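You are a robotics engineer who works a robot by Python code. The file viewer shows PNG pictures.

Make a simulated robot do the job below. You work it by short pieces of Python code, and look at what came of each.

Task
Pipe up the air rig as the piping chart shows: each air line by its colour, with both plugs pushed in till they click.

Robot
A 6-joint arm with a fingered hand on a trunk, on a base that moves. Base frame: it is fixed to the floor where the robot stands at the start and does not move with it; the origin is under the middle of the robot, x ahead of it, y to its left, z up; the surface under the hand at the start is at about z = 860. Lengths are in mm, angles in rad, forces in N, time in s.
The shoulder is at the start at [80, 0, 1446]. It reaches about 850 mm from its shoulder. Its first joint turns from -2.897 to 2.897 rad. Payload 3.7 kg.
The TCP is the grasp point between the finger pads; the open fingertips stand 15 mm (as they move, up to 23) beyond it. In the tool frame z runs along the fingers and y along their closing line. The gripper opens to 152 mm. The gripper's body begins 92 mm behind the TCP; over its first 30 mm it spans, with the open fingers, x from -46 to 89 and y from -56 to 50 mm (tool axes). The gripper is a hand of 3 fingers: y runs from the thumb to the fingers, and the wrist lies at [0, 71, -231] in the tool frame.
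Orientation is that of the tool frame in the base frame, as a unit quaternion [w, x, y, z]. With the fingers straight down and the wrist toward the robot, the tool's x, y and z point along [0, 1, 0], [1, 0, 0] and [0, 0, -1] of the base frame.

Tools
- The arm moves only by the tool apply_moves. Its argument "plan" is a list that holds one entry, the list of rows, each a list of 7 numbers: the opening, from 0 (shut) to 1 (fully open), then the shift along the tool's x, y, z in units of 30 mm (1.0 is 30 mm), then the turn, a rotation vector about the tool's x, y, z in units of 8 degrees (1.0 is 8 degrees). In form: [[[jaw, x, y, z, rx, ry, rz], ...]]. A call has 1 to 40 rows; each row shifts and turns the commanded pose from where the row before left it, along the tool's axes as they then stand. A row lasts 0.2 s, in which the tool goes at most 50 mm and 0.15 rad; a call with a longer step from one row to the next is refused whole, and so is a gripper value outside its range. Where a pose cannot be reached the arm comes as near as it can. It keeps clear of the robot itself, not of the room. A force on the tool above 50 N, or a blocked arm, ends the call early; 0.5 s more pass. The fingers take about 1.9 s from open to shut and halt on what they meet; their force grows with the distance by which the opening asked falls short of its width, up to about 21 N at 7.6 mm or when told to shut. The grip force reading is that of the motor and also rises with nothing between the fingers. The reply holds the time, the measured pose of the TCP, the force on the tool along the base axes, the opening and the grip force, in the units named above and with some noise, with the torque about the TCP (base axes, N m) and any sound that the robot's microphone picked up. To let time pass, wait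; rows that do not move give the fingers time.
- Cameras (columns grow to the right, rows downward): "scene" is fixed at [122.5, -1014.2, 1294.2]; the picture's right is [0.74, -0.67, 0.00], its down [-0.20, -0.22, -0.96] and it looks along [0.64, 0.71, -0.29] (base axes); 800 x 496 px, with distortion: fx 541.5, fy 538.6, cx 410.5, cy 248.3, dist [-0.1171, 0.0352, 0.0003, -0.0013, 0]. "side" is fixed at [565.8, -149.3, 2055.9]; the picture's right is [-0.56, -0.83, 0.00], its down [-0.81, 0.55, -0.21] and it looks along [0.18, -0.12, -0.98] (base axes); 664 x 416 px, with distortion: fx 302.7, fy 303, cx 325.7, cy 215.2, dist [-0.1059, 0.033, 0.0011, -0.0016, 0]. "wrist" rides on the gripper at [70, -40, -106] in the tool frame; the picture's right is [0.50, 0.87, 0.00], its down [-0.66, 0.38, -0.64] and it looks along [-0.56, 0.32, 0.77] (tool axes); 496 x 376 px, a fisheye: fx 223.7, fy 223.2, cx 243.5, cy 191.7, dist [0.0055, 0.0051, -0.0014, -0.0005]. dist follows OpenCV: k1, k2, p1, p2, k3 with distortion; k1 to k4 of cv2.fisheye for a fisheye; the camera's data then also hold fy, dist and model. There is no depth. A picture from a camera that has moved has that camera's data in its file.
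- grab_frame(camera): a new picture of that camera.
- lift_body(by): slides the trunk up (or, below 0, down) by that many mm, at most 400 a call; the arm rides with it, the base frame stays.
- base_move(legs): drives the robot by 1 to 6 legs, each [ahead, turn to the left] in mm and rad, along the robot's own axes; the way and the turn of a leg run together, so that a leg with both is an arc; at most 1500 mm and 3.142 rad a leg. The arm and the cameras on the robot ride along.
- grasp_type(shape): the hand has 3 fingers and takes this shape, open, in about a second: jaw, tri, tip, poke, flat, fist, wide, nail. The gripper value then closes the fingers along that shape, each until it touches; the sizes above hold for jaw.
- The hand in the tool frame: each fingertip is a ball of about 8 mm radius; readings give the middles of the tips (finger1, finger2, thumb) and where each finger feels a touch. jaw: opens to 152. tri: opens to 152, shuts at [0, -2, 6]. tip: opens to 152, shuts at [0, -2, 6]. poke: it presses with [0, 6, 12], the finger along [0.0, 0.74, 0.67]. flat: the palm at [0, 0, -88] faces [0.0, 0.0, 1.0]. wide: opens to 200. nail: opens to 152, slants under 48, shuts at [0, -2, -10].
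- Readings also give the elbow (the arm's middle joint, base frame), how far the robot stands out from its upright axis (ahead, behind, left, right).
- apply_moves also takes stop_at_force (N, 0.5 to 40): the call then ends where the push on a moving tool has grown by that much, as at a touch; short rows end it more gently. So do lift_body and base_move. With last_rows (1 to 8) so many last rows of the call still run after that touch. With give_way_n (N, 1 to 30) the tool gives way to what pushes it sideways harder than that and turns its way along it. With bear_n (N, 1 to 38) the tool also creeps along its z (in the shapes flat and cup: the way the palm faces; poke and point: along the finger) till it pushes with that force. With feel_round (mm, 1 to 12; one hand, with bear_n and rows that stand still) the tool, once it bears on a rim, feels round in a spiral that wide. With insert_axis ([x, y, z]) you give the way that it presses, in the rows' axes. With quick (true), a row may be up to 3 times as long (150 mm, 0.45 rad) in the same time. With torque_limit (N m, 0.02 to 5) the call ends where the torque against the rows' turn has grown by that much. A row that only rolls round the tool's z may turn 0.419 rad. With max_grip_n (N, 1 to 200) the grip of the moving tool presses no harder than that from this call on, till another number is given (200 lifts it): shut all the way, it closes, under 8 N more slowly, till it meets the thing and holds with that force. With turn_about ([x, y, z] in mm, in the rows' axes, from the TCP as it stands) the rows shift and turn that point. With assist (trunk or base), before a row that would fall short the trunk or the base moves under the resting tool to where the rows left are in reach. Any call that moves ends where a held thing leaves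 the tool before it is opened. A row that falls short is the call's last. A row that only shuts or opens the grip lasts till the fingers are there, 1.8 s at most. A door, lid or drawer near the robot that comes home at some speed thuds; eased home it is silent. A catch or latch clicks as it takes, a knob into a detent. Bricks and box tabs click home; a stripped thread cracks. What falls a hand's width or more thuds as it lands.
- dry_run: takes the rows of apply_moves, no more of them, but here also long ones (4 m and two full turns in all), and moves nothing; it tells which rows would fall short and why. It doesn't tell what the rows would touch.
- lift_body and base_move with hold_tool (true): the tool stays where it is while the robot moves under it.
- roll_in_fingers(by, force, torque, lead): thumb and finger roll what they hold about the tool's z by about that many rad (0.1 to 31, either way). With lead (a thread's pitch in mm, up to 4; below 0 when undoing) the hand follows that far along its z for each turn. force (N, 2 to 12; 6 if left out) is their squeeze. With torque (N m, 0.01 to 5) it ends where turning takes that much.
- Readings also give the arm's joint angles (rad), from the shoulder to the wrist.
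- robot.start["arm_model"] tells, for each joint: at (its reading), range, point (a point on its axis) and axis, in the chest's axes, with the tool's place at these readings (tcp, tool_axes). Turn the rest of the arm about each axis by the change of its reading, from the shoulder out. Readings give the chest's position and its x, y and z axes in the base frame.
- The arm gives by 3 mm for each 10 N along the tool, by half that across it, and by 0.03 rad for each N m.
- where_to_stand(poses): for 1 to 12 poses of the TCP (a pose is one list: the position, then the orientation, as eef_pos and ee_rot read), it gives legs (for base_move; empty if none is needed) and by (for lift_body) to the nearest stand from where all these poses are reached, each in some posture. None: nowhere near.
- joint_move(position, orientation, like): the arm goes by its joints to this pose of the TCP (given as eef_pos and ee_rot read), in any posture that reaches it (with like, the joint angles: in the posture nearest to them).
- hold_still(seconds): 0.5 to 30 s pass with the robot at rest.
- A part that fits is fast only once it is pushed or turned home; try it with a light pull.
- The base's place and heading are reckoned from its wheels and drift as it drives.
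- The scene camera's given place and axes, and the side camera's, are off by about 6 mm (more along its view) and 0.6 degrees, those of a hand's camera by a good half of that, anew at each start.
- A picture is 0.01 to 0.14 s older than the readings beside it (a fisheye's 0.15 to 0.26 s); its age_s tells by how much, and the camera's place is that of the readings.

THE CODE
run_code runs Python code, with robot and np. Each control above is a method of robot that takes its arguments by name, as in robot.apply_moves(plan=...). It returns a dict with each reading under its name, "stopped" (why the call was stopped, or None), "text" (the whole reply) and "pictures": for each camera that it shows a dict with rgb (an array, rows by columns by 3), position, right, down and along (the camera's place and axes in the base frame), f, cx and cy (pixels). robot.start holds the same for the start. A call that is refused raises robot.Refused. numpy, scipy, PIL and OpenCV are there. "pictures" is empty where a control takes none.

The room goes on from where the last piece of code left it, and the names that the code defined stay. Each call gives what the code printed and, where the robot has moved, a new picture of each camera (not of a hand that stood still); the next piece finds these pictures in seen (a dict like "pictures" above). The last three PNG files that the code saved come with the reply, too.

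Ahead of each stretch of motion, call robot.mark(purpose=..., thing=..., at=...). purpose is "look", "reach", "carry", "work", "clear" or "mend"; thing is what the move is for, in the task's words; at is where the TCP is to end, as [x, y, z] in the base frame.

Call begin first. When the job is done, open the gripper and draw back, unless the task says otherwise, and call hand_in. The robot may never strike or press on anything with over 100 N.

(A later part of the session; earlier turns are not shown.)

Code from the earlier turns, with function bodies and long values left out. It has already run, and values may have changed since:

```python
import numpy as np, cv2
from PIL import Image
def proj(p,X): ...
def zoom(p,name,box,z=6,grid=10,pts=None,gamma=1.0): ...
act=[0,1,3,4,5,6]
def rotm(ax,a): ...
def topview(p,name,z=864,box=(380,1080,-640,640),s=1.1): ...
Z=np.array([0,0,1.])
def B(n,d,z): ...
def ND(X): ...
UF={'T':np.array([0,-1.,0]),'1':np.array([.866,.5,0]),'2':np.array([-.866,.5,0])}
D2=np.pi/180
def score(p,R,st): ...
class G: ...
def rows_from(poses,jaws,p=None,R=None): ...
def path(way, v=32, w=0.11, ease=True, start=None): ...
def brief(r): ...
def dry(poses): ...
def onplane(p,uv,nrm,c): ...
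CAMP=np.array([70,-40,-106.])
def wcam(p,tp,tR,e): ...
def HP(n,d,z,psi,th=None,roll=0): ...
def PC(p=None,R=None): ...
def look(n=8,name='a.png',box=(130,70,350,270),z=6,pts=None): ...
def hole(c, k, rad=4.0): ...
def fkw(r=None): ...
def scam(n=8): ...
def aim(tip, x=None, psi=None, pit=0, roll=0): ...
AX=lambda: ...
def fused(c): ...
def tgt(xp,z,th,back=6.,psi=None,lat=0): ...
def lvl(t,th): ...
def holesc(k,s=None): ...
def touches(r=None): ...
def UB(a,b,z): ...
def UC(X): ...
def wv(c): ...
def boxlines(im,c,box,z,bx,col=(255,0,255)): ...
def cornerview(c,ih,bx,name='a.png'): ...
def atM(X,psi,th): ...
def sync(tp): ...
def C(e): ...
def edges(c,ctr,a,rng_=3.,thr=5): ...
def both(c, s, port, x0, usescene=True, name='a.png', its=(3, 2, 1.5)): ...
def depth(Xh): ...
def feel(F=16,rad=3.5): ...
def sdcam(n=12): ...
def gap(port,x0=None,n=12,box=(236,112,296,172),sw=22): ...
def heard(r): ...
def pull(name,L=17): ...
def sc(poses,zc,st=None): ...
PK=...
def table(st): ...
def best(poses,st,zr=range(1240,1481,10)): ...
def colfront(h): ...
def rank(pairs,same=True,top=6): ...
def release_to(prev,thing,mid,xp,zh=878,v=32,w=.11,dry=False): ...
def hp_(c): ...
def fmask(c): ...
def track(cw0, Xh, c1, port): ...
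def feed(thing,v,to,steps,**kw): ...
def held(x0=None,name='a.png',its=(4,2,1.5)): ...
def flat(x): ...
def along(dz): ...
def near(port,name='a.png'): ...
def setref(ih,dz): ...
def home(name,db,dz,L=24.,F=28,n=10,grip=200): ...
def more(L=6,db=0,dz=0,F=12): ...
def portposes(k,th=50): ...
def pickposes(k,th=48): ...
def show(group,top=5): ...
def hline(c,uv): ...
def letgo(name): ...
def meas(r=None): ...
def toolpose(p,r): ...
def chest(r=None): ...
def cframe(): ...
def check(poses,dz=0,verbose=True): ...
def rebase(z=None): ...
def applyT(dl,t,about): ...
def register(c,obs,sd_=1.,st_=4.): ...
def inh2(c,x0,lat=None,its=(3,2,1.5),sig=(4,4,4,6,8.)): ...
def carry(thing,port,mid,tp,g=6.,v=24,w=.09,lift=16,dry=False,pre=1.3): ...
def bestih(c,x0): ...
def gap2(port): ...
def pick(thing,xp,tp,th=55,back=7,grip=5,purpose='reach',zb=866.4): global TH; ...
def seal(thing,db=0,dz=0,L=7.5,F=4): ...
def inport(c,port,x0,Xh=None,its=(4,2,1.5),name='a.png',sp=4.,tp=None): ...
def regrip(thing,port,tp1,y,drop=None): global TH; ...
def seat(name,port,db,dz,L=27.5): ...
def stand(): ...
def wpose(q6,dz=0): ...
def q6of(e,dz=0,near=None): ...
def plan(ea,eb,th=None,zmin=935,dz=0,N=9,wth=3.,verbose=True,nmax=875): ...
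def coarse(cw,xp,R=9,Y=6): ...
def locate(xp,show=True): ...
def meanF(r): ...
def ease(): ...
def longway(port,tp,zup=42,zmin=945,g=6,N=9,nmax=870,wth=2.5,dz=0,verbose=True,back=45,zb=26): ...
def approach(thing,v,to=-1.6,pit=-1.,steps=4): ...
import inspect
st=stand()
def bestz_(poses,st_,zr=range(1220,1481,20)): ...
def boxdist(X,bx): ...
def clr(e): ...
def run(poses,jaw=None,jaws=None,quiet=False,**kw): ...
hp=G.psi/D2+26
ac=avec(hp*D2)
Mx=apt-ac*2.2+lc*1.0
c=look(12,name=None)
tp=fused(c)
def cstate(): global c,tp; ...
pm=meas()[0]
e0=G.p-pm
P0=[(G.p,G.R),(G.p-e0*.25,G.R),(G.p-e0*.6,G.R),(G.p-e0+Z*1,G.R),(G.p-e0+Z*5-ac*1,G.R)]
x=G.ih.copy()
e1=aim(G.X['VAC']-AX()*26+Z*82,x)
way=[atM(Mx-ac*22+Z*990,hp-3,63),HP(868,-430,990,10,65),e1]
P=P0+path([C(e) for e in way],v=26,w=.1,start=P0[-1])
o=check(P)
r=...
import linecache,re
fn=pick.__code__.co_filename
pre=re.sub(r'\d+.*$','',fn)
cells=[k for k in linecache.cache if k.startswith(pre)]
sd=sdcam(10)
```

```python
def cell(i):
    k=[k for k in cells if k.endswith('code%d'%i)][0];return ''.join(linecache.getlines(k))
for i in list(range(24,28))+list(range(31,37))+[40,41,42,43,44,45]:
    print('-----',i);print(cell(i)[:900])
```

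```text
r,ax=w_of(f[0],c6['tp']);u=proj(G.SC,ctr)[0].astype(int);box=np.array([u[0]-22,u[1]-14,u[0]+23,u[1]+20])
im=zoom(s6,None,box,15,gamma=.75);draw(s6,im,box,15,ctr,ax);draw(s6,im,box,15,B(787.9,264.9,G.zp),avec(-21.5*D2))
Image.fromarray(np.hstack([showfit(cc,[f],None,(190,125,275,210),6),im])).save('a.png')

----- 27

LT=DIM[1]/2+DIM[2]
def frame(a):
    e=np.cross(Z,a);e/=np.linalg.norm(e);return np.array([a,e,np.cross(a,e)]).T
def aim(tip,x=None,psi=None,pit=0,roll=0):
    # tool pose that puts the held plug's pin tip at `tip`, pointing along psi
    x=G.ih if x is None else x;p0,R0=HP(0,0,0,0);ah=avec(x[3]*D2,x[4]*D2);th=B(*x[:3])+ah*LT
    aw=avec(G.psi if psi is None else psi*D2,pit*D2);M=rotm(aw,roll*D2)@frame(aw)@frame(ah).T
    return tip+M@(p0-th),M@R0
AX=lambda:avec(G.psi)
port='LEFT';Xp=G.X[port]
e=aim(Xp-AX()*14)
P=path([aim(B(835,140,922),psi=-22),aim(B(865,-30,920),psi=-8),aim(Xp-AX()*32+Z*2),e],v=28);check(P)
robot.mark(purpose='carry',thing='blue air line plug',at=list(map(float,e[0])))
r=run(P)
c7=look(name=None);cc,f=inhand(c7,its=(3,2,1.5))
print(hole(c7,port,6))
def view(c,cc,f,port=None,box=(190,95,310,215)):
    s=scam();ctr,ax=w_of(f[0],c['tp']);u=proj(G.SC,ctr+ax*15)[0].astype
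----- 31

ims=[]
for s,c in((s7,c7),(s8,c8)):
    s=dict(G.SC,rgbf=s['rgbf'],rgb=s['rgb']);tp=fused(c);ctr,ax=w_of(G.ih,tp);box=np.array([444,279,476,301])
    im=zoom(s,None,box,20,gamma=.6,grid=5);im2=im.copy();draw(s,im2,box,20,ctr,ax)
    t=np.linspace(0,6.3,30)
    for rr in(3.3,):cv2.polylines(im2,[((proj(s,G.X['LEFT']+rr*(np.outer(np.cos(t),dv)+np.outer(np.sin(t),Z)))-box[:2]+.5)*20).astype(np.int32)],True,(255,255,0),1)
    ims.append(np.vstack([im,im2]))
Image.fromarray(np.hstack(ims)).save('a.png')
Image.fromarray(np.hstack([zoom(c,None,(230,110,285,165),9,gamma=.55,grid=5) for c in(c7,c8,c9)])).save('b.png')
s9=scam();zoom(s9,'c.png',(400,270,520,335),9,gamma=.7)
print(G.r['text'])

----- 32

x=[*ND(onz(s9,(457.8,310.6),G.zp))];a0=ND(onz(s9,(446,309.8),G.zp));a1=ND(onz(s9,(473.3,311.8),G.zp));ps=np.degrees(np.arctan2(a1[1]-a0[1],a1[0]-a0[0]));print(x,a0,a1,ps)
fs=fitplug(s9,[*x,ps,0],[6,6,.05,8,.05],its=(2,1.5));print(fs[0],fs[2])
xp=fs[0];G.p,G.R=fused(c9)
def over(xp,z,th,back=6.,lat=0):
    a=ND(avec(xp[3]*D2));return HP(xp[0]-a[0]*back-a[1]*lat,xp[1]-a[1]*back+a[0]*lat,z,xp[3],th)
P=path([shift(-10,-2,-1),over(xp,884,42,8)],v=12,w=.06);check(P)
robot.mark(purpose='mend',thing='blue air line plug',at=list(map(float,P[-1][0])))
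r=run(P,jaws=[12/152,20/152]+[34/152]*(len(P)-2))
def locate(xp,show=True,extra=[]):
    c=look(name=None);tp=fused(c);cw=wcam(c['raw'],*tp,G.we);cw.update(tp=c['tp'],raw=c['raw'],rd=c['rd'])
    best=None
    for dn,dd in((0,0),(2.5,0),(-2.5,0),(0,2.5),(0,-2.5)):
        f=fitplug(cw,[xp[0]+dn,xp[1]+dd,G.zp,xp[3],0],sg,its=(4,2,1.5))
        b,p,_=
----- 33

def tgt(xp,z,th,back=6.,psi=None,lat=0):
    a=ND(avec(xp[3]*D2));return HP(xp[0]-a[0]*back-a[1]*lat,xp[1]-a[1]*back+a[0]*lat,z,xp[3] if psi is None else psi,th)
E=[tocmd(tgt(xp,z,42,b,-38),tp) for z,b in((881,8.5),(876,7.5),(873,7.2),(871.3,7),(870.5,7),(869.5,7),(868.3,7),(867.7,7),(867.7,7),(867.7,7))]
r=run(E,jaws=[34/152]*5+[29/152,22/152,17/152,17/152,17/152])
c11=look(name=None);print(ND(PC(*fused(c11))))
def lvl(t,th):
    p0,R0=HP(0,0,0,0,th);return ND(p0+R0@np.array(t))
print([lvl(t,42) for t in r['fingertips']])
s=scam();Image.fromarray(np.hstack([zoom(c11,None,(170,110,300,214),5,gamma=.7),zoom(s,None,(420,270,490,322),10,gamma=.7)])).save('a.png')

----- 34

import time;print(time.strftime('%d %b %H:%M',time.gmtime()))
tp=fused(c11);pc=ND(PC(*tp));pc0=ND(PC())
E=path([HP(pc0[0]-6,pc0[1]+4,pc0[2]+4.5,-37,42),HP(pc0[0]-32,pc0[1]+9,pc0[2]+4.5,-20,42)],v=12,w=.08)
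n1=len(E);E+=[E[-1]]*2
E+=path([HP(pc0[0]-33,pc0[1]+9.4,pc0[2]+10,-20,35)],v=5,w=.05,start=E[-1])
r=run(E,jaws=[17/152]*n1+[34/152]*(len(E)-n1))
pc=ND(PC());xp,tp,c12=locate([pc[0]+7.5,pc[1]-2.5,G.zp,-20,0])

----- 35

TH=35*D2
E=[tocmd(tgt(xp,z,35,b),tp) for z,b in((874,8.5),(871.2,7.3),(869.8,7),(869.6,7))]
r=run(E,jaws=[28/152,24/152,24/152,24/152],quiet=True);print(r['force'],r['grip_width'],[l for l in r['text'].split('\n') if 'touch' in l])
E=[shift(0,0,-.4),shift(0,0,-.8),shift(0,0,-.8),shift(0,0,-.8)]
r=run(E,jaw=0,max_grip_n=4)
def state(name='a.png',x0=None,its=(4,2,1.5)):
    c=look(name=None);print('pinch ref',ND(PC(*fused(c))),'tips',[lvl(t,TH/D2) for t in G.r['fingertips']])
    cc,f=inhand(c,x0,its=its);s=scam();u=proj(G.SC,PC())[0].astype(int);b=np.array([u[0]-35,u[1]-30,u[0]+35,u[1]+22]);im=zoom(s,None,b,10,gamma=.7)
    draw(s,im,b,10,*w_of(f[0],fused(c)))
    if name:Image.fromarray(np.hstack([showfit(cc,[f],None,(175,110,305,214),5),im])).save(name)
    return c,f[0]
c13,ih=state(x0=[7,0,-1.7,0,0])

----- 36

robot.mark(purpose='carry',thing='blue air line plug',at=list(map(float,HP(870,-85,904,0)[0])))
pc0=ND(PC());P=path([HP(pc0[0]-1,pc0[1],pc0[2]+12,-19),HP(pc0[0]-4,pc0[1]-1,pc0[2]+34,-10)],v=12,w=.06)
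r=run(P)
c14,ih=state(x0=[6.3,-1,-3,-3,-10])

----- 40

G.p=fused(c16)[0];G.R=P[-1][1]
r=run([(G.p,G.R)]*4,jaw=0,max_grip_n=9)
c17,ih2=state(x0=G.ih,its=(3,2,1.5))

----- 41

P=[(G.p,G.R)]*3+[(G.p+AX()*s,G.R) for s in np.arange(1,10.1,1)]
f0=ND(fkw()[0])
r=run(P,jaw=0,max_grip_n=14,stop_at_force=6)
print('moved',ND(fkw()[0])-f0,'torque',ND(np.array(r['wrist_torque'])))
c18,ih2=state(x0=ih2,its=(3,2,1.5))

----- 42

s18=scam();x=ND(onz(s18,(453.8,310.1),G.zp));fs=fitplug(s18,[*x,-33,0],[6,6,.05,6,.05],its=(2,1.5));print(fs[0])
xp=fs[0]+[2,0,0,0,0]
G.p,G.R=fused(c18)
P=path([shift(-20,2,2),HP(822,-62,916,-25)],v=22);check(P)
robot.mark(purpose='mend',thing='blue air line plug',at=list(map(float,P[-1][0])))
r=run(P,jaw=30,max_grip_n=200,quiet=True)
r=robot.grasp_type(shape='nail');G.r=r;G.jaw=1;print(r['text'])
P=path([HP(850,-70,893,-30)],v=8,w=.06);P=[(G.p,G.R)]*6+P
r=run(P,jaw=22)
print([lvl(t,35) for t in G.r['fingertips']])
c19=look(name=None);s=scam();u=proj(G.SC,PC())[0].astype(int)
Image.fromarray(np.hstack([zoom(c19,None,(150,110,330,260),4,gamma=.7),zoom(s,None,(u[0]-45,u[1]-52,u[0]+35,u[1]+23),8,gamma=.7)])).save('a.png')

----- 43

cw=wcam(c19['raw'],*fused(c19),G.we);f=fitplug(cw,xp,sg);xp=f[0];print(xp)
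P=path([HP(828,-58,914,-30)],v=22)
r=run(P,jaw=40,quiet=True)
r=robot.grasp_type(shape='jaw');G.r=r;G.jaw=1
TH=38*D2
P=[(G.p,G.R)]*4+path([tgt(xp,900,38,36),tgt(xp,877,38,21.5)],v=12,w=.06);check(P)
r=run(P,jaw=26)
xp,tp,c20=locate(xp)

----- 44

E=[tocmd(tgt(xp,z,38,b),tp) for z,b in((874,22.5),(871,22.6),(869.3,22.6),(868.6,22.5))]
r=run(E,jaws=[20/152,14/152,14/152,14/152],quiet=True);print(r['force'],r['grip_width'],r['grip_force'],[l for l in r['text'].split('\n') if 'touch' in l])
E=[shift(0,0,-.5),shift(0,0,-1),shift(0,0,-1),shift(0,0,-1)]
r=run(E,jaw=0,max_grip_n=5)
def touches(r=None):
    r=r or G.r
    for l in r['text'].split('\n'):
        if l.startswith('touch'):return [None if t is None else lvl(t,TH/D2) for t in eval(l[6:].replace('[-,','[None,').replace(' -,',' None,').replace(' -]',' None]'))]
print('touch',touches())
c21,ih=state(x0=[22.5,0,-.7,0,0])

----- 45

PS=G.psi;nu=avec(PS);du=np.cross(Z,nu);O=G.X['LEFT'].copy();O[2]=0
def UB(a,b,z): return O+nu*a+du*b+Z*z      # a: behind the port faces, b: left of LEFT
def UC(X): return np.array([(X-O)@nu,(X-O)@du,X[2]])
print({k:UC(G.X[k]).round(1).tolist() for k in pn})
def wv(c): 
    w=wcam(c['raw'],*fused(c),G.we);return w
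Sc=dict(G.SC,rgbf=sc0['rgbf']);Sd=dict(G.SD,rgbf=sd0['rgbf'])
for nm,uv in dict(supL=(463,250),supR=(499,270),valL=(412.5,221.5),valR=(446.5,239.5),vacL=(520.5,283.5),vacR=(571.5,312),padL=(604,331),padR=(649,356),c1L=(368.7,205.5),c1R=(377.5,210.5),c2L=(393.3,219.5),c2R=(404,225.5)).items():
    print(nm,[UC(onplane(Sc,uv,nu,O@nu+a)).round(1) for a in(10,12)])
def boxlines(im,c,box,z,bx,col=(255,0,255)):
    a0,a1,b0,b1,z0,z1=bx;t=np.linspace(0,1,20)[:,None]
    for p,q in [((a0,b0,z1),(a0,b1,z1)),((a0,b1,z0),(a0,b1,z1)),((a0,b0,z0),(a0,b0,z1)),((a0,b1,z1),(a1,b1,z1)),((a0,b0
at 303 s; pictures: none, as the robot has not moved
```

```python
for k in['c4','c5','c6','c7','c8','c9','c11','c13','c14','c15','c16','c17','c19','c21']:
    c_=globals().get(k)
    if isinstance(c_,dict) and 'rd' in c_:
        r=c_['rd'];t=np.array(r['fingertips']);print(k,r['t'],'w',r['grip_width'],'F',r['grip_force'],'r',np.hypot(t[:,0],t[:,1]).round(1),'z',t[:,2],[l for l in r['text'].split('\n') if l.startswith(('touch','force','stopped','shape'))])
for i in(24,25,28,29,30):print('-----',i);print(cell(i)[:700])
```

```text
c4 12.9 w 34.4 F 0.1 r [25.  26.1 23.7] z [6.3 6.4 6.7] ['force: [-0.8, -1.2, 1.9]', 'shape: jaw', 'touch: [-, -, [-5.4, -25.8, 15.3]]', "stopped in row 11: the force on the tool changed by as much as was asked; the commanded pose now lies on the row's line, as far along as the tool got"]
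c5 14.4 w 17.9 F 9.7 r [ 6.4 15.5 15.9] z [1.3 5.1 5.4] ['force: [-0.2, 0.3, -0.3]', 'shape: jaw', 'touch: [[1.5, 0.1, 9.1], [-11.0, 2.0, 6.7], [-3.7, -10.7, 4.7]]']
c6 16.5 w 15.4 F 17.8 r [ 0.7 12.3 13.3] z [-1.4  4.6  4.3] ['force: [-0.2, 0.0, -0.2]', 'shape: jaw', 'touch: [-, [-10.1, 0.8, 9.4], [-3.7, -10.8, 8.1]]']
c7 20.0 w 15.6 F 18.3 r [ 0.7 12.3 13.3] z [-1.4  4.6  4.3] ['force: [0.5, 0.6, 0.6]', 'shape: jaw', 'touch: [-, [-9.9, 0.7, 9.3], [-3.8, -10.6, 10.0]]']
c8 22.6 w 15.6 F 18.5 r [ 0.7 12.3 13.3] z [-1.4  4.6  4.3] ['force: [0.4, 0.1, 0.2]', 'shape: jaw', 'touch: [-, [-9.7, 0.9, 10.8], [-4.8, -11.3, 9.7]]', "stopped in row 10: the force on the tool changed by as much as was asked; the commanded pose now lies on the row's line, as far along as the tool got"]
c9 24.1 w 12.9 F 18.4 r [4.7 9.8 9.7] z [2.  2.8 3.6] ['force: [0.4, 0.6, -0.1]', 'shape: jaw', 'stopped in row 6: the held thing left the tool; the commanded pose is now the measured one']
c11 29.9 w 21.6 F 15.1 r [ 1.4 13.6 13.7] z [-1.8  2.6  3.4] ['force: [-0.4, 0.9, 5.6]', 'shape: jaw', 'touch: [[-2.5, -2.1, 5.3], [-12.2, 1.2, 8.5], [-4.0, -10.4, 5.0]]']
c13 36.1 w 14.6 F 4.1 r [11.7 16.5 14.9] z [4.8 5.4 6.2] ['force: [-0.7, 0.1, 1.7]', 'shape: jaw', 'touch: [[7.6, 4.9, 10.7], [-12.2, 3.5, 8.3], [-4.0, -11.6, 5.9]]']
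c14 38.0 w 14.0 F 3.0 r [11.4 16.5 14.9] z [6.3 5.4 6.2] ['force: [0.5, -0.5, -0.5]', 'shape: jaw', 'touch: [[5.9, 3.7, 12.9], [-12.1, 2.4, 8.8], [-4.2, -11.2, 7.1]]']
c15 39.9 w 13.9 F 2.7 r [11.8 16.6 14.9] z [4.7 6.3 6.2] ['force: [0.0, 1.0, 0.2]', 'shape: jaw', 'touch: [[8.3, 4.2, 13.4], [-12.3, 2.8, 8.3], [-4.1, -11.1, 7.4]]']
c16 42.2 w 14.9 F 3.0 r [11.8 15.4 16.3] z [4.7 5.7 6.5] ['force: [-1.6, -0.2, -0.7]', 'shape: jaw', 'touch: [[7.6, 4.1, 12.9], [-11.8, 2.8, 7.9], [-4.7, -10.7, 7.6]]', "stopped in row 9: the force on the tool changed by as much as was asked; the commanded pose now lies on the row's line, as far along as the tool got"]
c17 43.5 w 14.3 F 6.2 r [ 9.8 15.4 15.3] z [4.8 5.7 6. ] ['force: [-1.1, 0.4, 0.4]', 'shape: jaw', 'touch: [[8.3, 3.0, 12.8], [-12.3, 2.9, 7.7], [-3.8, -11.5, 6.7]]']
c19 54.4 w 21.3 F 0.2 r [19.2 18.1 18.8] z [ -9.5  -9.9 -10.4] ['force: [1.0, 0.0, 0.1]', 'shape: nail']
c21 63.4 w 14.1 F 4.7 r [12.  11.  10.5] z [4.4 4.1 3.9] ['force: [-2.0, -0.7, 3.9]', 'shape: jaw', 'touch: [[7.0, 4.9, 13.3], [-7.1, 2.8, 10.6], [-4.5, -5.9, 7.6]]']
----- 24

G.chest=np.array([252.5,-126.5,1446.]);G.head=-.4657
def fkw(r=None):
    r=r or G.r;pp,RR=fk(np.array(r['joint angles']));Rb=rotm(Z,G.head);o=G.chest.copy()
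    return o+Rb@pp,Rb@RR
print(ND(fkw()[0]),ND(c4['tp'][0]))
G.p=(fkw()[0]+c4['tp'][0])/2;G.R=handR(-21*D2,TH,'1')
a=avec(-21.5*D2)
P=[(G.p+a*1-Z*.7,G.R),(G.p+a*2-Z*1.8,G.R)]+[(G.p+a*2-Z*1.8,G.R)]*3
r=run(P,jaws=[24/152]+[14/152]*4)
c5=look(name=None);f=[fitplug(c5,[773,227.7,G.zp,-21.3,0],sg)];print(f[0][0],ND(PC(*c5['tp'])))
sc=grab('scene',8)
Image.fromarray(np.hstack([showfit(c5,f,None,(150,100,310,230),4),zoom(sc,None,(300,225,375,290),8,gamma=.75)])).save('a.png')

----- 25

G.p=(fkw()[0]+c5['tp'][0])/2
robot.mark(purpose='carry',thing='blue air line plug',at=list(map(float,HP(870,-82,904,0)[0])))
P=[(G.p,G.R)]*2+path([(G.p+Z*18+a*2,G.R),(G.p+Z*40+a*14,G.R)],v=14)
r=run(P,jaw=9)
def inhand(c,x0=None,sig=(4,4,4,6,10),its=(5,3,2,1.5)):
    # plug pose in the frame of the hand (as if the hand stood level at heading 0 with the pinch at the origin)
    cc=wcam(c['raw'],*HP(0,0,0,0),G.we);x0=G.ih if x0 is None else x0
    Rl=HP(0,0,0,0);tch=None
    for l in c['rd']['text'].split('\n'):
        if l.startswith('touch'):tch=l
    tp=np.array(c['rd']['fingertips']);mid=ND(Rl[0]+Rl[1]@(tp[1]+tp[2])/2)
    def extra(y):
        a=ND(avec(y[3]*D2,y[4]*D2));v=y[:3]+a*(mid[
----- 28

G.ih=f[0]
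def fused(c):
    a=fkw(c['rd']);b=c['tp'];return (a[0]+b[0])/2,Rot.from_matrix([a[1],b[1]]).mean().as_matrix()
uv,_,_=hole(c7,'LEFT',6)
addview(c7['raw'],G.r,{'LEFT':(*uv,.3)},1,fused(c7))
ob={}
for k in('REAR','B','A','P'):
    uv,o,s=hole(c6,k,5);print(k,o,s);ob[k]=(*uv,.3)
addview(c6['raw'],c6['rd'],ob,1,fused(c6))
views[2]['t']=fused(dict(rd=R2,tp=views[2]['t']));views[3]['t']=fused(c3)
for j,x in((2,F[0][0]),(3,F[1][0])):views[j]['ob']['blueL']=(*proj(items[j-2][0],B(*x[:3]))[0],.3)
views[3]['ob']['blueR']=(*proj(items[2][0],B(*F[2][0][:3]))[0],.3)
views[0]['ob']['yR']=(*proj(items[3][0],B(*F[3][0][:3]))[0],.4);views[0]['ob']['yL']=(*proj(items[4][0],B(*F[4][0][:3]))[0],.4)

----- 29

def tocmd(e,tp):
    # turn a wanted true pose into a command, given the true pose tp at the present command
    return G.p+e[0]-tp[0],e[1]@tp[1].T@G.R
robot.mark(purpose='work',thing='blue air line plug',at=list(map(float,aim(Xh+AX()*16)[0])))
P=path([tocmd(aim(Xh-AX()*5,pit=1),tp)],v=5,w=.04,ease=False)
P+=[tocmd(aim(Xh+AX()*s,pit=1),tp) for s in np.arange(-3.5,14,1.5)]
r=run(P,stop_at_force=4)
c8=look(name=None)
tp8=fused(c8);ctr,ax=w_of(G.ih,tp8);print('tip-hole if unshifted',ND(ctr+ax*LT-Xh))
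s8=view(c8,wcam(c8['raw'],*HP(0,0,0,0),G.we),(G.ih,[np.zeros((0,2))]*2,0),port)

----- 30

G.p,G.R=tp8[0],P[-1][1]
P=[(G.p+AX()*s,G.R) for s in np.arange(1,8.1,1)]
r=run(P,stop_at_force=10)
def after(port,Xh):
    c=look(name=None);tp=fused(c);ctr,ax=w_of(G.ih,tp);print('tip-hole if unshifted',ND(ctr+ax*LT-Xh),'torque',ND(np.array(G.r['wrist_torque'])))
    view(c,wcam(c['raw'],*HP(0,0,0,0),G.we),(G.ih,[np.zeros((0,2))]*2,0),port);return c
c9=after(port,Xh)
at 303 s; pictures: none, as the robot has not moved
```

```python
def elbow_ok(q):
    # elbow position relative to the chest: keep it off the column behind
    r=343*np.sin(q[1]+.102);return r*np.cos(q[0])
def sc2(poses,st_,z):
    out=9
    for p,R in poses:
        m,q=score(p,R,(*st_,z))
        if q is not None:m=min(m,(elbow_ok(q)+55)/100)
        out=min(out,m)
    return out
def bz(poses,st_,zr=range(1220,1479,32)):
    zr=list(zr)+[1478];v=[sc2(poses,st_,z) for z in zr];i=int(np.argmax(v));return '%.2f@%d'%(v[i],zr[i])
def under(k,n=835):return [tgt([n,ND(G.X[k])[1],0,0],867,55,7)]
print(PK)
for s_ in([346,-105,-44],[303,-64,-44],[260,-22,-44],[330,0,0],[340,60,0],[280,60,0],[340,120,0],[280,120,0],[340,200,0],[340,330,20],[280,330,20],[400,330,0]):
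    s2=[s_[0],s_[1],s_[2]*D2]
    print(s_,*[k+' '+bz(pickposes(k,t),s2) for k,t in(('yR',42),('yL',55),('rL',42),('rR',55))],'|',*[k+' '+bz(portposes(k,55)+under(k),s2) for k in('A','B','REAR','FRONT')])
```

```text
{'gL': (769, -164, -1), 'gR': (np.float64(770.3369880035625), np.float64(-206.24653319708756), np.float64(12.674323305082442)), 'kF': (597, 106, -117), 'kN': (572, 118.5, 121), 'rL': (551, -232, 143), 'rR': (528, -265, 143), 'yR': (492.5, 218, 152), 'yL': (512, 254, 152)}
[346, -105, -44] yR 0.12@1476 yL -0.03@1380 rL 0.10@1478 rR 0.14@1478 | A 0.61@1348 B 0.57@1348 REAR 0.24@1316 FRONT -9.00@1220
[303, -64, -44] yR 0.14@1478 yL -0.09@1380 rL 0.18@1478 rR 0.18@1476 | A 0.64@1348 B 0.56@1348 REAR 0.46@1284 FRONT -9.00@1220
[260, -22, -44] yR 0.13@1478 yL -0.10@1380 rL 0.27@1476 rR 0.15@1412 | A 0.57@1348 B 0.50@1348 REAR 0.44@1284 FRONT -9.00@1220
[330, 0, 0] yR -0.11@1478 yL 0.01@1478 rL 0.39@1478 rR 0.24@1412 | A 0.52@1444 B 0.60@1412 REAR 0.61@1348 FRONT 0.39@1284
[340, 60, 0] yR -0.13@1478 yL -0.08@1478 rL 0.40@1444 rR 0.24@1380 | A 0.43@1476 B 0.43@1476 REAR 0.71@1380 FRONT 0.54@1316
[280, 60, 0] yR -0.10@1478 yL 0.01@1478 rL 0.32@1412 rR 0.13@1316 | A 0.66@1380 B 0.65@1380 REAR 0.63@1348 FRONT 0.46@1284
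[340, 120, 0] yR -0.11@1478 yL -0.10@1478 rL 0.34@1380 rR 0.16@1316 | A 0.51@1444 B 0.43@1476 REAR 0.54@1444 FRONT 0.60@1348
[280, 120, 0] yR -0.09@1478 yL -0.04@1478 rL 0.28@1348 rR 0.09@1252 | A 0.58@1380 B 0.66@1380 REAR 0.62@1380 FRONT 0.54@1316
[340, 200, 0] yR -0.01@1478 yL -0.07@1478 rL 0.20@1284 rR -9.00@1220 | A 0.47@1412 B 0.54@1412 REAR 0.43@1476 FRONT 0.66@1380
[340, 330, 20] yR 0.30@1478 yL 0.16@1478 rL -9.00@1220 rR -9.00@1220 | A 0.24@1380 B 0.36@1412 REAR 0.49@1412 FRONT 0.46@1444
[280, 330, 20] yR 0.26@1478 yL 0.19@1478 rL -9.00@1220 rR -9.00@1220 | A 0.25@1348 B 0.31@1380 REAR 0.50@1380 FRONT 0.64@1380
[400, 330, 0] yR 0.09@1478 yL 0.15@1478 rL -9.00@1220 rR -9.00@1220 | A 0.29@1444 B 0.34@1444 REAR 0.29@1478 FRONT 0.04@1478
at 303 s; pictures: none, as the robot has not moved
```

```python
def legclr(n,d): return np.hypot(max(0,448-n),max(0,512-d))-304
res_=[]
PY={k:pickposes(k,t) for k,t in(('yR',44),('yL',55))}
for h in(-45,-20,0,20,45,70):
  for n,d in((200,300),(240,260),(280,230),(320,200),(360,195),(200,200),(240,150),(160,340),(200,100),(260,-22),(300,-64),(346,-105),(380,-140),(300,-160)):
    if legclr(n,d)<8 or n+colfront(h*D2)>400:continue
    s2=[n,d,h*D2];a=[max(sc2(PY[k],s2,z) for z in(1400,1440,1478)) for k in PY]
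    res_.append((min(a),n,d,h,a))
res_.sort(reverse=True)
for m,n,d,h,a in res_[:10]:
    s2=[n,d,h*D2];print(n,d,h,np.round(a,2),*[k+' '+bz(portposes(k,55),s2)+' (%.2f at top)'%sc2(portposes(k,55),s2,1478) for k in('B','REAR')])
for z in(1380,1430,1478):
    for t in(44,55):
        m,q=score(*pickposes('yL',t)[0],(*st,z));print(z,t,round(m,2),None if q is None else q[act].round(2))
```

```text
280 230 70 [0.17 0.18] B 0.28@1316 (-9.00 at top) REAR 0.55@1348 (-9.00 at top)
240 260 20 [0.13 0.15] B 0.44@1348 (-9.00 at top) REAR 0.56@1348 (-9.00 at top)
240 260 70 [0.27 0.13] B 0.17@1252 (-9.00 at top) REAR 0.49@1316 (-9.00 at top)
200 300 20 [0.24 0.12] B 0.36@1284 (-9.00 at top) REAR 0.50@1316 (-9.00 at top)
280 230 45 [0.12 0.1 ] B 0.42@1380 (-9.00 at top) REAR 0.57@1380 (-0.09 at top)
200 200 45 [0.16 0.09] B 0.38@1284 (-9.00 at top) REAR 0.51@1316 (-9.00 at top)
240 260 0 [0.09 0.1 ] B 0.46@1348 (-9.00 at top) REAR 0.58@1348 (-9.00 at top)
380 -140 0 [0.09 0.11] B 0.65@1380 (0.19 at top) REAR 0.55@1316 (-9.00 at top)
240 260 45 [0.2  0.08] B 0.39@1316 (-9.00 at top) REAR 0.52@1348 (-9.00 at top)
200 300 -45 [0.14 0.08] B 0.40@1316 (-9.00 at top) REAR 0.51@1316 (-9.00 at top)
1380 44 -0.13 [-1.77  0.6   0.92  0.31 -2.14 -0.76]
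1380 55 -0.03 [-1.7   0.66  0.69  0.4  -2.04 -0.92]
1430 44 0.05 [-1.77  0.7   0.53  0.27 -1.86 -0.85]
1430 55 -9 None
1478 44 -9 None
1478 55 -9 None
at 303 s; pictures: none, as the robot has not moved
```

```python
def bzz(poses,s2,zr):
    v=[sc2(poses,s2,z) for z in zr];i=int(np.argmax(v));return v[i],zr[i]
res_=[]
PP=dict(yR=pickposes('yR',44),yL=pickposes('yL',55),rL=pickposes('rL',44),rR=pickposes('rR',55))
for h in(-15,0,15,30,45):
  for n in(300,346,380,410):
    for d in(-150,-105,-60,-20):
      if n+colfront(h*D2)>400:continue
      s2=[n,d,h*D2];a=[bzz(PP[k],s2,(1430,1455,1478)) for k in('yR','yL')]
      res_.append((min(x[0] for x in a),n,d,h,a))
res_.sort(reverse=True)
for m,n,d,h,a in res_[:12]:
    s2=[n,d,h*D2];print(n,d,h,['%.2f@%d'%x for x in a],*[k+' '+bz(PP[k],s2) for k in('rL','rR')],'|',*[k+' '+bz(portposes(k,55),s2,range(1220,1479,40)) for k in('A','B','REAR','FRONT')])
```

```text
410 -150 -15 ['0.16@1478', '0.15@1430'] rL 0.11@1478 rR 0.15@1478 | A 0.63@1380 B 0.64@1380 REAR 0.46@1300 FRONT -9.00@1220
410 -150 0 ['0.10@1478', '0.12@1455'] rL 0.16@1478 rR 0.19@1478 | A 0.63@1420 B 0.69@1380 REAR 0.51@1340 FRONT -9.00@1220
380 -150 0 ['0.11@1478', '0.10@1430'] rL 0.13@1478 rR 0.16@1478 | A 0.71@1380 B 0.63@1380 REAR 0.45@1340 FRONT -9.00@1220
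346 -150 15 ['0.08@1478', '0.08@1430'] rL 0.14@1478 rR 0.19@1478 | A 0.69@1380 B 0.60@1380 REAR 0.44@1300 FRONT -9.00@1220
380 -150 15 ['0.06@1478', '0.12@1455'] rL 0.16@1478 rR 0.20@1478 | A 0.64@1380 B 0.67@1380 REAR 0.51@1340 FRONT -9.00@1220
346 -105 -15 ['0.07@1478', '0.06@1430'] rL 0.15@1478 rR 0.20@1478 | A 0.70@1380 B 0.61@1380 REAR 0.44@1340 FRONT -9.00@1220
410 -150 15 ['0.06@1478', '0.13@1455'] rL 0.19@1478 rR 0.22@1478 | A 0.54@1420 B 0.72@1380 REAR 0.57@1340 FRONT -0.01@1220
380 -105 -15 ['0.06@1478', '0.15@1455'] rL 0.17@1478 rR 0.20@1478 | A 0.63@1420 B 0.68@1380 REAR 0.52@1340 FRONT -9.00@1220
300 -105 0 ['0.08@1478', '0.05@1430'] rL 0.19@1478 rR 0.23@1476 | A 0.62@1380 B 0.58@1340 REAR 0.48@1300 FRONT -9.00@1220
410 -105 -15 ['0.05@1478', '0.12@1455'] rL 0.20@1478 rR 0.23@1478 | A 0.53@1420 B 0.65@1380 REAR 0.58@1340 FRONT 0.05@1220
380 -150 30 ['0.03@1478', '0.11@1455'] rL 0.19@1478 rR 0.23@1478 | A 0.63@1420 B 0.69@1380 REAR 0.55@1340 FRONT 0.04@1220
346 -105 0 ['0.03@1478', '0.13@1455'] rL 0.19@1478 rR 0.24@1478 | A 0.73@1380 B 0.65@1380 REAR 0.52@1340 FRONT -9.00@1220
at 303 s; pictures: none, as the robot has not moved
```

```python
print(UF,CAMP)
cT=wcam(c['raw'],np.zeros(3),np.eye(3),G.we)
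FJ={}
for f_,uvs in(('2',dict(DIP=(201,169),PIP=(135,186))),('1',dict(DIP=(274,167),PIP=(322,191)))):
    u=UF[f_]/np.linalg.norm(UF[f_]);nrm=np.cross([0,0,1.],u);sg_=np.sign(nrm@CAMP)
    for k,uv in uvs.items():
        for hw in(8,10):
            X=onplane(cT,uv,nrm,sg_*hw);print(f_,k,hw,'r %.1f z %.1f'%(X@u,X[2]))
for k in('c5','c13','c14','c21'):
    c_=globals()[k];tp_=fused(c_);print(k,[ND(tp_[0]+tp_[1]@np.array(t)).round(1)[2] for t in c_['rd']['fingertips']],'theta',np.degrees(np.arccos(-tp_[1][2,2])).round(1))
for s_ in([346,-105,-44],[346,-105,-25],[346,-105,-15],[380,-138,-15],[380,-138,0],[395,-150,-10]):
    s2=[s_[0],s_[1],s_[2]*D2];print(s_,*[k+str(t)+' %.2f@%d'%bzz(pickposes(k,t),s2,(1400,1420,1440,1460,1478)) for k,t in(('yL',44),('yL',52),('yR',55))])
```

```text
{'T': array([ 0., -1.,  0.]), '1': array([0.87, 0.5 , 0.  ]), '2': array([-0.87,  0.5 ,  0.  ])} [  70.  -40. -106.]
2 DIP 8 r -101.8 z -132.3
2 DIP 10 r -107.8 z -140.9
2 PIP 8 r -90.6 z -114.4
2 PIP 10 r -93.0 z -117.3
1 DIP 8 r 24.8 z -10.2
1 DIP 10 r 25.4 z -13.2
1 PIP 8 r 42.7 z -39.9
1 PIP 10 r 42.7 z -42.0
c5 [np.float64(872.2), np.float64(859.0), np.float64(858.5)] theta 52.8
c13 [np.float64(870.7), np.float64(858.6), np.float64(858.4)] theta 35.1
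c14 [np.float64(901.9), np.float64(891.2), np.float64(891.0)] theta 35.1
c21 [np.float64(871.5), np.float64(861.4), np.float64(861.6)] theta 38.2
[346, -105, -44] yL44 0.07@1420 yL52 0.05@1400 yR55 0.10@1440
[346, -105, -25] yL44 0.08@1460 yL52 0.05@1440 yR55 0.13@1460
[346, -105, -15] yL44 0.12@1460 yL52 0.09@1440 yR55 0.12@1478
[380, -138, -15] yL44 0.10@1460 yL52 0.10@1440 yR55 0.14@1460
[380, -138, 0] yL44 0.13@1478 yL52 0.11@1460 yR55 0.18@1478
[395, -150, -10] yL44 0.13@1460 yL52 0.13@1440 yR55 0.15@1460
at 303 s; pictures: none, as the robot has not moved
```

```python
s=scam(10);sd=sdcam(12)
a=topview(sd,None,z=G.zp,box=(450,570,170,310),s=5);b=topview(s,None,z=G.zp,box=(450,570,170,310),s=5)
Image.fromarray(np.hstack([a,b])).save('a.png')
xl=[512,254,G.zp,152,0]
for zc in(1410,1421,1435,1450):
    print(zc,'yL',[round(float(sc2([tgt(xl,z,t,7,psi=152+y)],st,zc)),2) for z,t,y in((886,50,0),(877,46,0),(877,46,6),(867,44,0),(867,44,6),(867,48,0))],'yR',[round(float(sc2([tgt([492.5,218,0,152],z,t,7)],st,zc)),2) for z,t in((877,55),(867,55),(867,50))])
for zc in(1300,1340,1380,1400,1421):print(zc,'B',[round(float(sc2([e],st,zc)),2) for e in portposes('B',45)],'REAR',[round(float(sc2([e],st,zc)),2) for e in portposes('REAR',52)])
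```

```text
1410 yL [-0.03, -0.02, 0.04, 0.01, 0.01, 0.06] yR [-0.1, -0.05, -0.09]
1421 yL [0.04, 0.04, -0.0, 0.08, -0.06, 0.03] yR [-0.04, 0.01, -0.04]
1435 yL [0.01, 0.05, -9.0, -0.0, -9.0, -9.0] yR [0.03, 0.09, 0.03]
1450 yL [-9.0, -9.0, -9.0, -9.0, -9.0, -9.0] yR [0.1, -0.02, 0.12]
1300 B [0.58, 0.23, 0.29] REAR [0.41, 0.24, 0.3]
1340 B [0.71, 0.57, 0.61] REAR [0.41, 0.22, 0.22]
1380 B [0.65, 0.53, 0.48] REAR [0.32, 0.04, -9.0]
1400 B [0.6, 0.45, 0.39] REAR [0.24, -9.0, -9.0]
1421 B [0.55, 0.35, 0.29] REAR [0.13, -9.0, -9.0]
at 303 s; pictures: a.png
```

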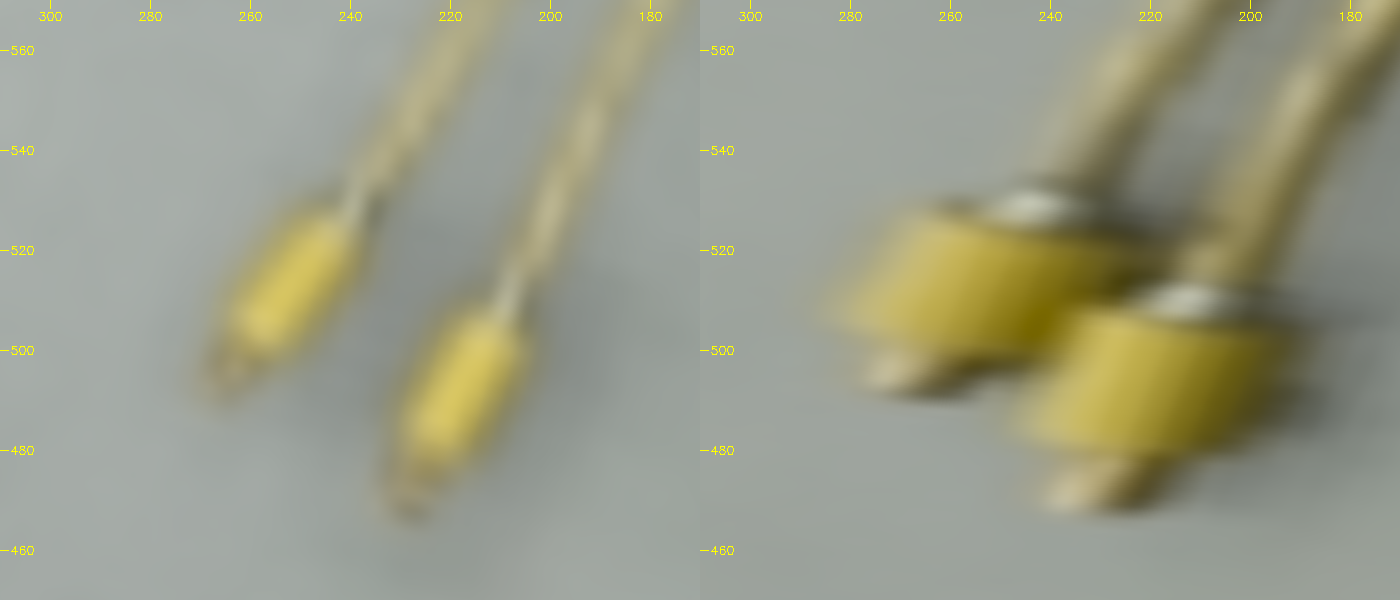

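```python
PP=dict(yL=[tgt(xl,877,47,7),tgt(xl,867,45,7,psi=155)],yR=[tgt([492.5,218,0,155],877,55,7),tgt([492.5,218,0,155],867,53,7)],rL=[tgt([551,-232,0,143],877,47,7),tgt([551,-232,0,143],867,45,7)],rR=[tgt([528,-265,0,143],877,54,7),tgt([528,-265,0,143],867,53,7)])
res_=[]
for h in(-30,-15,0,15,30):
  for n in(350,380,410,440):
    for d in(-170,-135,-105,-75,-45):
      if n+colfront(h*D2)>400:continue
      s2=[n,d,h*D2];a=[bzz(PP[k],s2,(1440,1460,1478)) for k in('yL','yR')]
      res_.append((min(x[0] for x in a),n,d,h,a))
res_.sort(reverse=True)
for m,n,d,h,a in res_[:16]:
    s2=[n,d,h*D2];print(n,d,h,['%.2f@%d'%x for x in a],*[k+' %.2f'%sc2(PP[k],s2,1478) for k in('rL','rR')],'|',*[k+' '+bz(portposes(k,55),s2,range(1220,1479,40)) for k in('B','REAR','FRONT')])
```

```text
440 -170 0 ['0.15@1460', '0.18@1478'] rL 0.11 rR 0.16 | B 0.69@1380 REAR 0.49@1340 FRONT -9.00@1220
410 -135 -15 ['0.12@1460', '0.17@1478'] rL 0.09 rR 0.14 | B 0.67@1380 REAR 0.48@1340 FRONT -9.00@1220
440 -135 0 ['0.13@1478', '0.10@1478'] rL 0.17 rR 0.23 | B 0.63@1380 REAR 0.61@1340 FRONT 0.08@1220
410 -135 0 ['0.14@1478', '0.10@1478'] rL 0.13 rR 0.18 | B 0.72@1380 REAR 0.56@1340 FRONT -9.00@1220
380 -105 -30 ['0.10@1460', '0.10@1478'] rL 0.08 rR 0.13 | B 0.62@1380 REAR 0.44@1340 FRONT -9.00@1220
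380 -170 15 ['0.10@1460', '0.11@1478'] rL 0.08 rR 0.13 | B 0.63@1380 REAR 0.44@1340 FRONT -9.00@1220
380 -105 -15 ['0.14@1478', '0.10@1478'] rL 0.12 rR 0.17 | B 0.68@1380 REAR 0.52@1340 FRONT -9.00@1220
410 -170 15 ['0.09@1460', '0.15@1478'] rL 0.10 rR 0.15 | B 0.68@1380 REAR 0.51@1340 FRONT -9.00@1220
380 -170 0 ['0.09@1440', '0.12@1460'] rL 0.04 rR 0.09 | B 0.59@1380 REAR 0.50@1300 FRONT -9.00@1220
350 -135 15 ['0.08@1478', '0.10@1478'] rL 0.13 rR 0.18 | B 0.64@1380 REAR 0.49@1340 FRONT -9.00@1220
410 -105 -15 ['0.11@1478', '0.08@1478'] rL 0.15 rR 0.20 | B 0.65@1380 REAR 0.58@1340 FRONT 0.05@1220
350 -135 0 ['0.09@1460', '0.08@1478'] rL 0.09 rR 0.14 | B 0.60@1380 REAR 0.44@1300 FRONT -9.00@1220
350 -105 -15 ['0.08@1460', '0.13@1478'] rL 0.11 rR 0.16 | B 0.61@1380 REAR 0.45@1340 FRONT -9.00@1220
380 -75 -30 ['0.11@1478', '0.07@1478'] rL 0.13 rR 0.19 | B 0.67@1380 REAR 0.54@1340 FRONT -0.05@1220
380 -135 0 ['0.07@1478', '0.12@1478'] rL 0.11 rR 0.16 | B 0.66@1380 REAR 0.50@1340 FRONT -9.00@1220
350 -105 0 ['0.11@1478', '0.07@1478'] rL 0.14 rR 0.20 | B 0.66@1380 REAR 0.53@1340 FRONT -0.04@1220
at 303 s; pictures: none, as the robot has not moved
```

```python
G.p,G.R=meas();TH=45*D2
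print(sc2([(G.p,G.R)],st,1478))
way=[HP(840,-330,985,22,58),HP(795,-200,955,26,52),HP(785,-73,938,31,48)]
P=path(way,v=34,w=.12);o=check(P,dz=57);print(o[:,6].round(2),o[:,1].round(2));print([clr(e) for e in P[:6]])
L,tn=90.,44*D2
for t in np.linspace(0,1,6):
    h=st[2]+tn*t;R_=L/tn;bn=st[0]+R_*(np.sin(h)-np.sin(st[2]));bd=st[1]-R_*(np.cos(h)-np.cos(st[2]))
    M=rotm(Z,tn*t);e=(B(bn,bd,0)+M@(way[-1][0]-B(st[0],st[1],0)),M@way[-1][1]);print(round(bn),round(bd),round(bn+colfront(h)),ND(PC(*e)).round(),clr(e))
```

```text
0.12655657992843614
rows 13 min margin 0.05 min elbow z 1136.0 min q4 0.72 max dq 0.23 end [-0.63 -0.02  1.7   0.73 -1.73  0.21]
[0.27 0.19 0.11 0.06 0.05 0.05 0.07 0.11 0.15 0.19 0.24 0.27 0.28] [ 0.64  0.54  0.42  0.33  0.25  0.17  0.11  0.06  0.02 -0.01 -0.02 -0.02 -0.02]
[{'vac': (15.4, 0)}, {'vac': (29.0, 0)}, {}, {}, {}, {}]
346 -105 394 [785. -73. 938.] {}
360 -117 389 [789. -18. 938.] {}
375 -126 384 [784.  37. 938.] {}
392 -133 381 [771.  91. 938.] {}
410 -137 379 [750. 142. 938.] {}
428 -138 378 [721. 190. 938.] {}
at 303 s; pictures: none, as the robot has not moved
```

```python
robot.mark(purpose='reach',thing='first yellow plug',at=list(map(float,tgt(xl,877,47,7)[0])))
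r=robot.lift_body(by=56.,hold_tool=True);G.r=r;G.chest[2]+=56;G.p,G.R=meas();print(r['stopped'],r['chest position'],ND(fkw()[0]-meas()[0]))
way=[HP(848,-330,975,19,58),HP(800,-200,948,24,53),HP(785,-73,938,31,48)]
P=path(way,v=34,w=.12);o=check(P);d_=robot.dry_run(plan=[rows_from(P,[0]*len(P))])['text'];print(d_)
if 'every row is in reach' in d_:
    r=run(P,jaws=[0,0]+[25/152]*(len(P)-2),max_grip_n=7)
    if not r['stopped']:
        r=robot.base_move(legs=[[90.,44*D2]]);G.r=r;rebase();G.p,G.R=meas();brief(r)
c=look(12,name=None);w=wv(c)
for k in('B','REAR','FRONT','A'):print(k,proj(w,G.X[k]))
zoom(w,'a.png',(200,80,440,330),4,gamma=.7,pts=proj(w,np.array([G.X[k] for k in('B','REAR','FRONT','A')])));
```

```text
None [296.7, -208.0, 1475.0] [-0.06 -0.49  1.45]
rows 13 min margin 0.12 min elbow z 1135.0 min q4 0.74 max dq 0.22 end [-0.63 -0.02  1.71  0.73 -1.73  0.21]
every row is in reach
fingertips at the last pose, as now bent (base frame): [[735.0, -308.0, 948.0], [729.0, -316.0, 941.0], [726.0, -303.0, 941.0]]
t 307.3 stop None ND [785.46 -72.64 948.2 ] err [-1.31 -0.7  -1.06] 0.005 F [-0.19  0.25  0.1 ] w 25.5 0.1 tips [[17.8, 10.3, 6.2], [-18.2, 10.6, 6.3], [0.0, -21.3, 6.2]] q [-0.628, -0.024, 0.0, 1.712, 0.723, -1.74, 0.211] chest z 1475.0
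   > joints allow a turn about the tool's z of: [2.618, -3.316]
chest [ 427.43 -136.31 1477.2 ] heading -1.1796207629171436 fk-meas [ 2.82 -0.26  2.9 ]
t 309.7 stop None ND [725.17 186.61 947.1 ] err [0. 0. 0.] 0.0 F [-0.35  0.1   0.2 ] w 25.5 0.0 tips [[17.8, 10.3, 6.2], [-18.2, 10.6, 6.3], [0.0, -21.3, 6.2]] q [-0.628, -0.024, 0.0, 1.712, 0.723, -1.738, 0.209] chest z 1476.0
B [[301.84 263.59]]
REAR [[332.09 187.2 ]]
FRONT [[358.44  97.38]]
A [[284.67 300.01]]
at 310 s; pictures: scene, wrist, side, a.png
```

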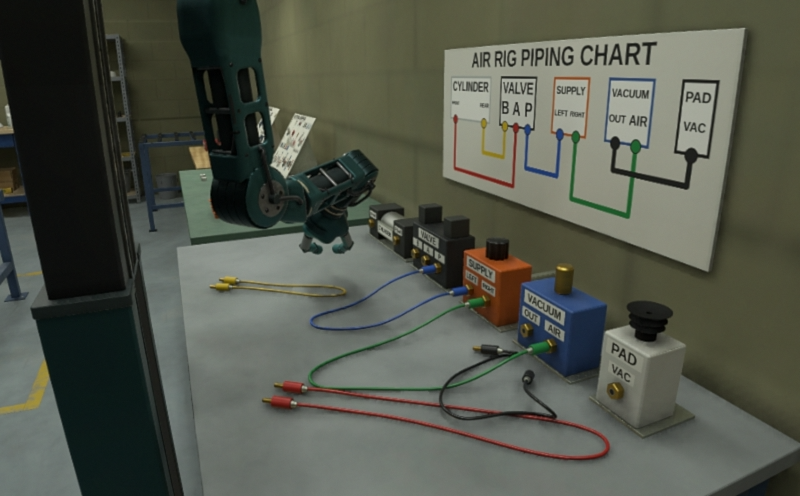

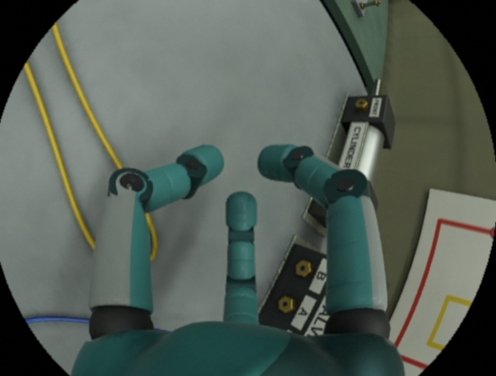

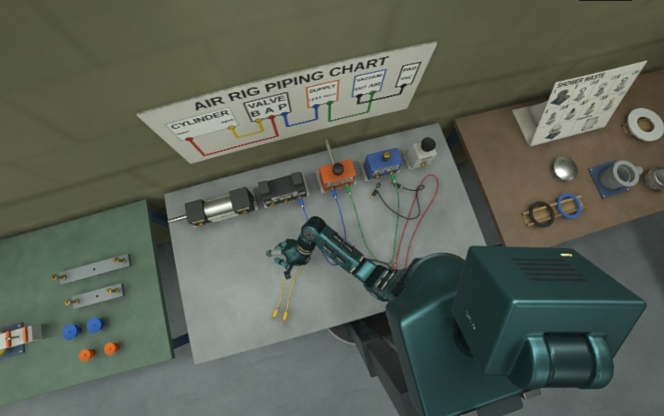

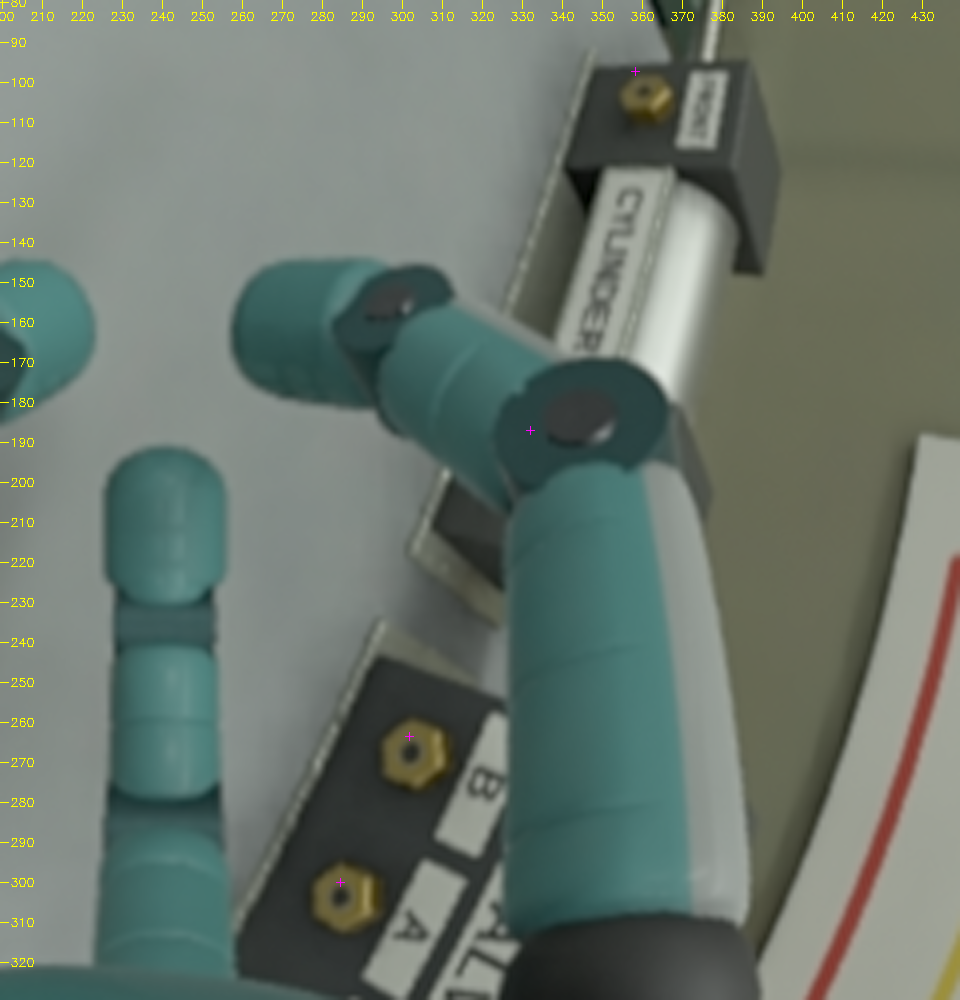

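```python
G.chest[2]=1475.6
obs=[(G.X[k],np.array(uv)) for k,uv in(('FRONT',(360.4,102.6)),('B',(302.2,267.5)),('A',(284.6,303.4)))]
register(c,obs);w=wv(c);obs=[]
for k in('FRONT','B','A'):
    uv,o,s_=hole(w,k,3);print(k,uv,o,s_);obs.append((G.X[k],uv))
st=stand();print(st,ND(fkw()[0]-meas()[0]))
xl=np.array([512.5,251.5,G.zp,147,0])
ea=(G.p,G.R);eb=tgt(xl,887,50,11,psi=149);ec=tgt(xl,878,47,7.5,psi=152)
W=plan(ea,eb,th=None,zmin=905,N=5);P=path(W+[ec],v=32,w=.12);o=check(P);print(o[:,6].round(2),o[:,1].round(2));dry(P)
```

```text
yaw, dn, dd [ 0.8  -0.19 -2.06] res [-0.9 -0.1  0.   0.1  0.4  0.1  0.8 -0.  -0.5]
chest [ 427.24 -138.36 1475.6 ] heading -0.377196104886811
FRONT [359.9  100.88] (np.float64(-2.5), np.float64(1.5)) 0.023534177
B [302.24 267.7 ] (np.float64(-2.5), np.float64(1.25)) 141.7823
A [284.59 303.72] (np.float64(-2.5), np.float64(0.75)) 138.02844
[np.float64(427.2423984357149), np.float64(-138.36380835251467), np.float64(-0.006583313955972725)] [ 2.82 -0.22  1.3 ]
[688. 208. 928.] head 87 pitch 4 roll 1
[656. 226. 921.] head 100 pitch 6 roll 1
[623. 241. 915.] head 112 pitch 7 roll 2
[589. 250. 908.] head 124 pitch 8 roll 3
[556. 253. 899.] head 136 pitch 7 roll 2
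[522. 246. 887.] head 149 pitch 5 roll 0
rows 15 min margin 0.09 min elbow z 1134.0 min q4 0.9 max dq 0.08 end [-1.16  0.4   0.9   0.41 -1.89 -0.69]
[0.27 0.26 0.24 0.22 0.2  0.19 0.17 0.16 0.15 0.13 0.12 0.11 0.09 0.11 0.12] [-0.03 -0.01  0.01  0.03  0.06  0.08  0.12  0.15  0.19  0.23  0.27  0.31  0.35  0.38  0.4 ]
every row is in reach
fingertips at the last pose, as now bent (base frame): [[558.0, 88.0, 901.0], [586.0, 85.0, 878.0], [560.0, 61.0, 878.0]]
at 310 s; pictures: scene, wrist, side
```

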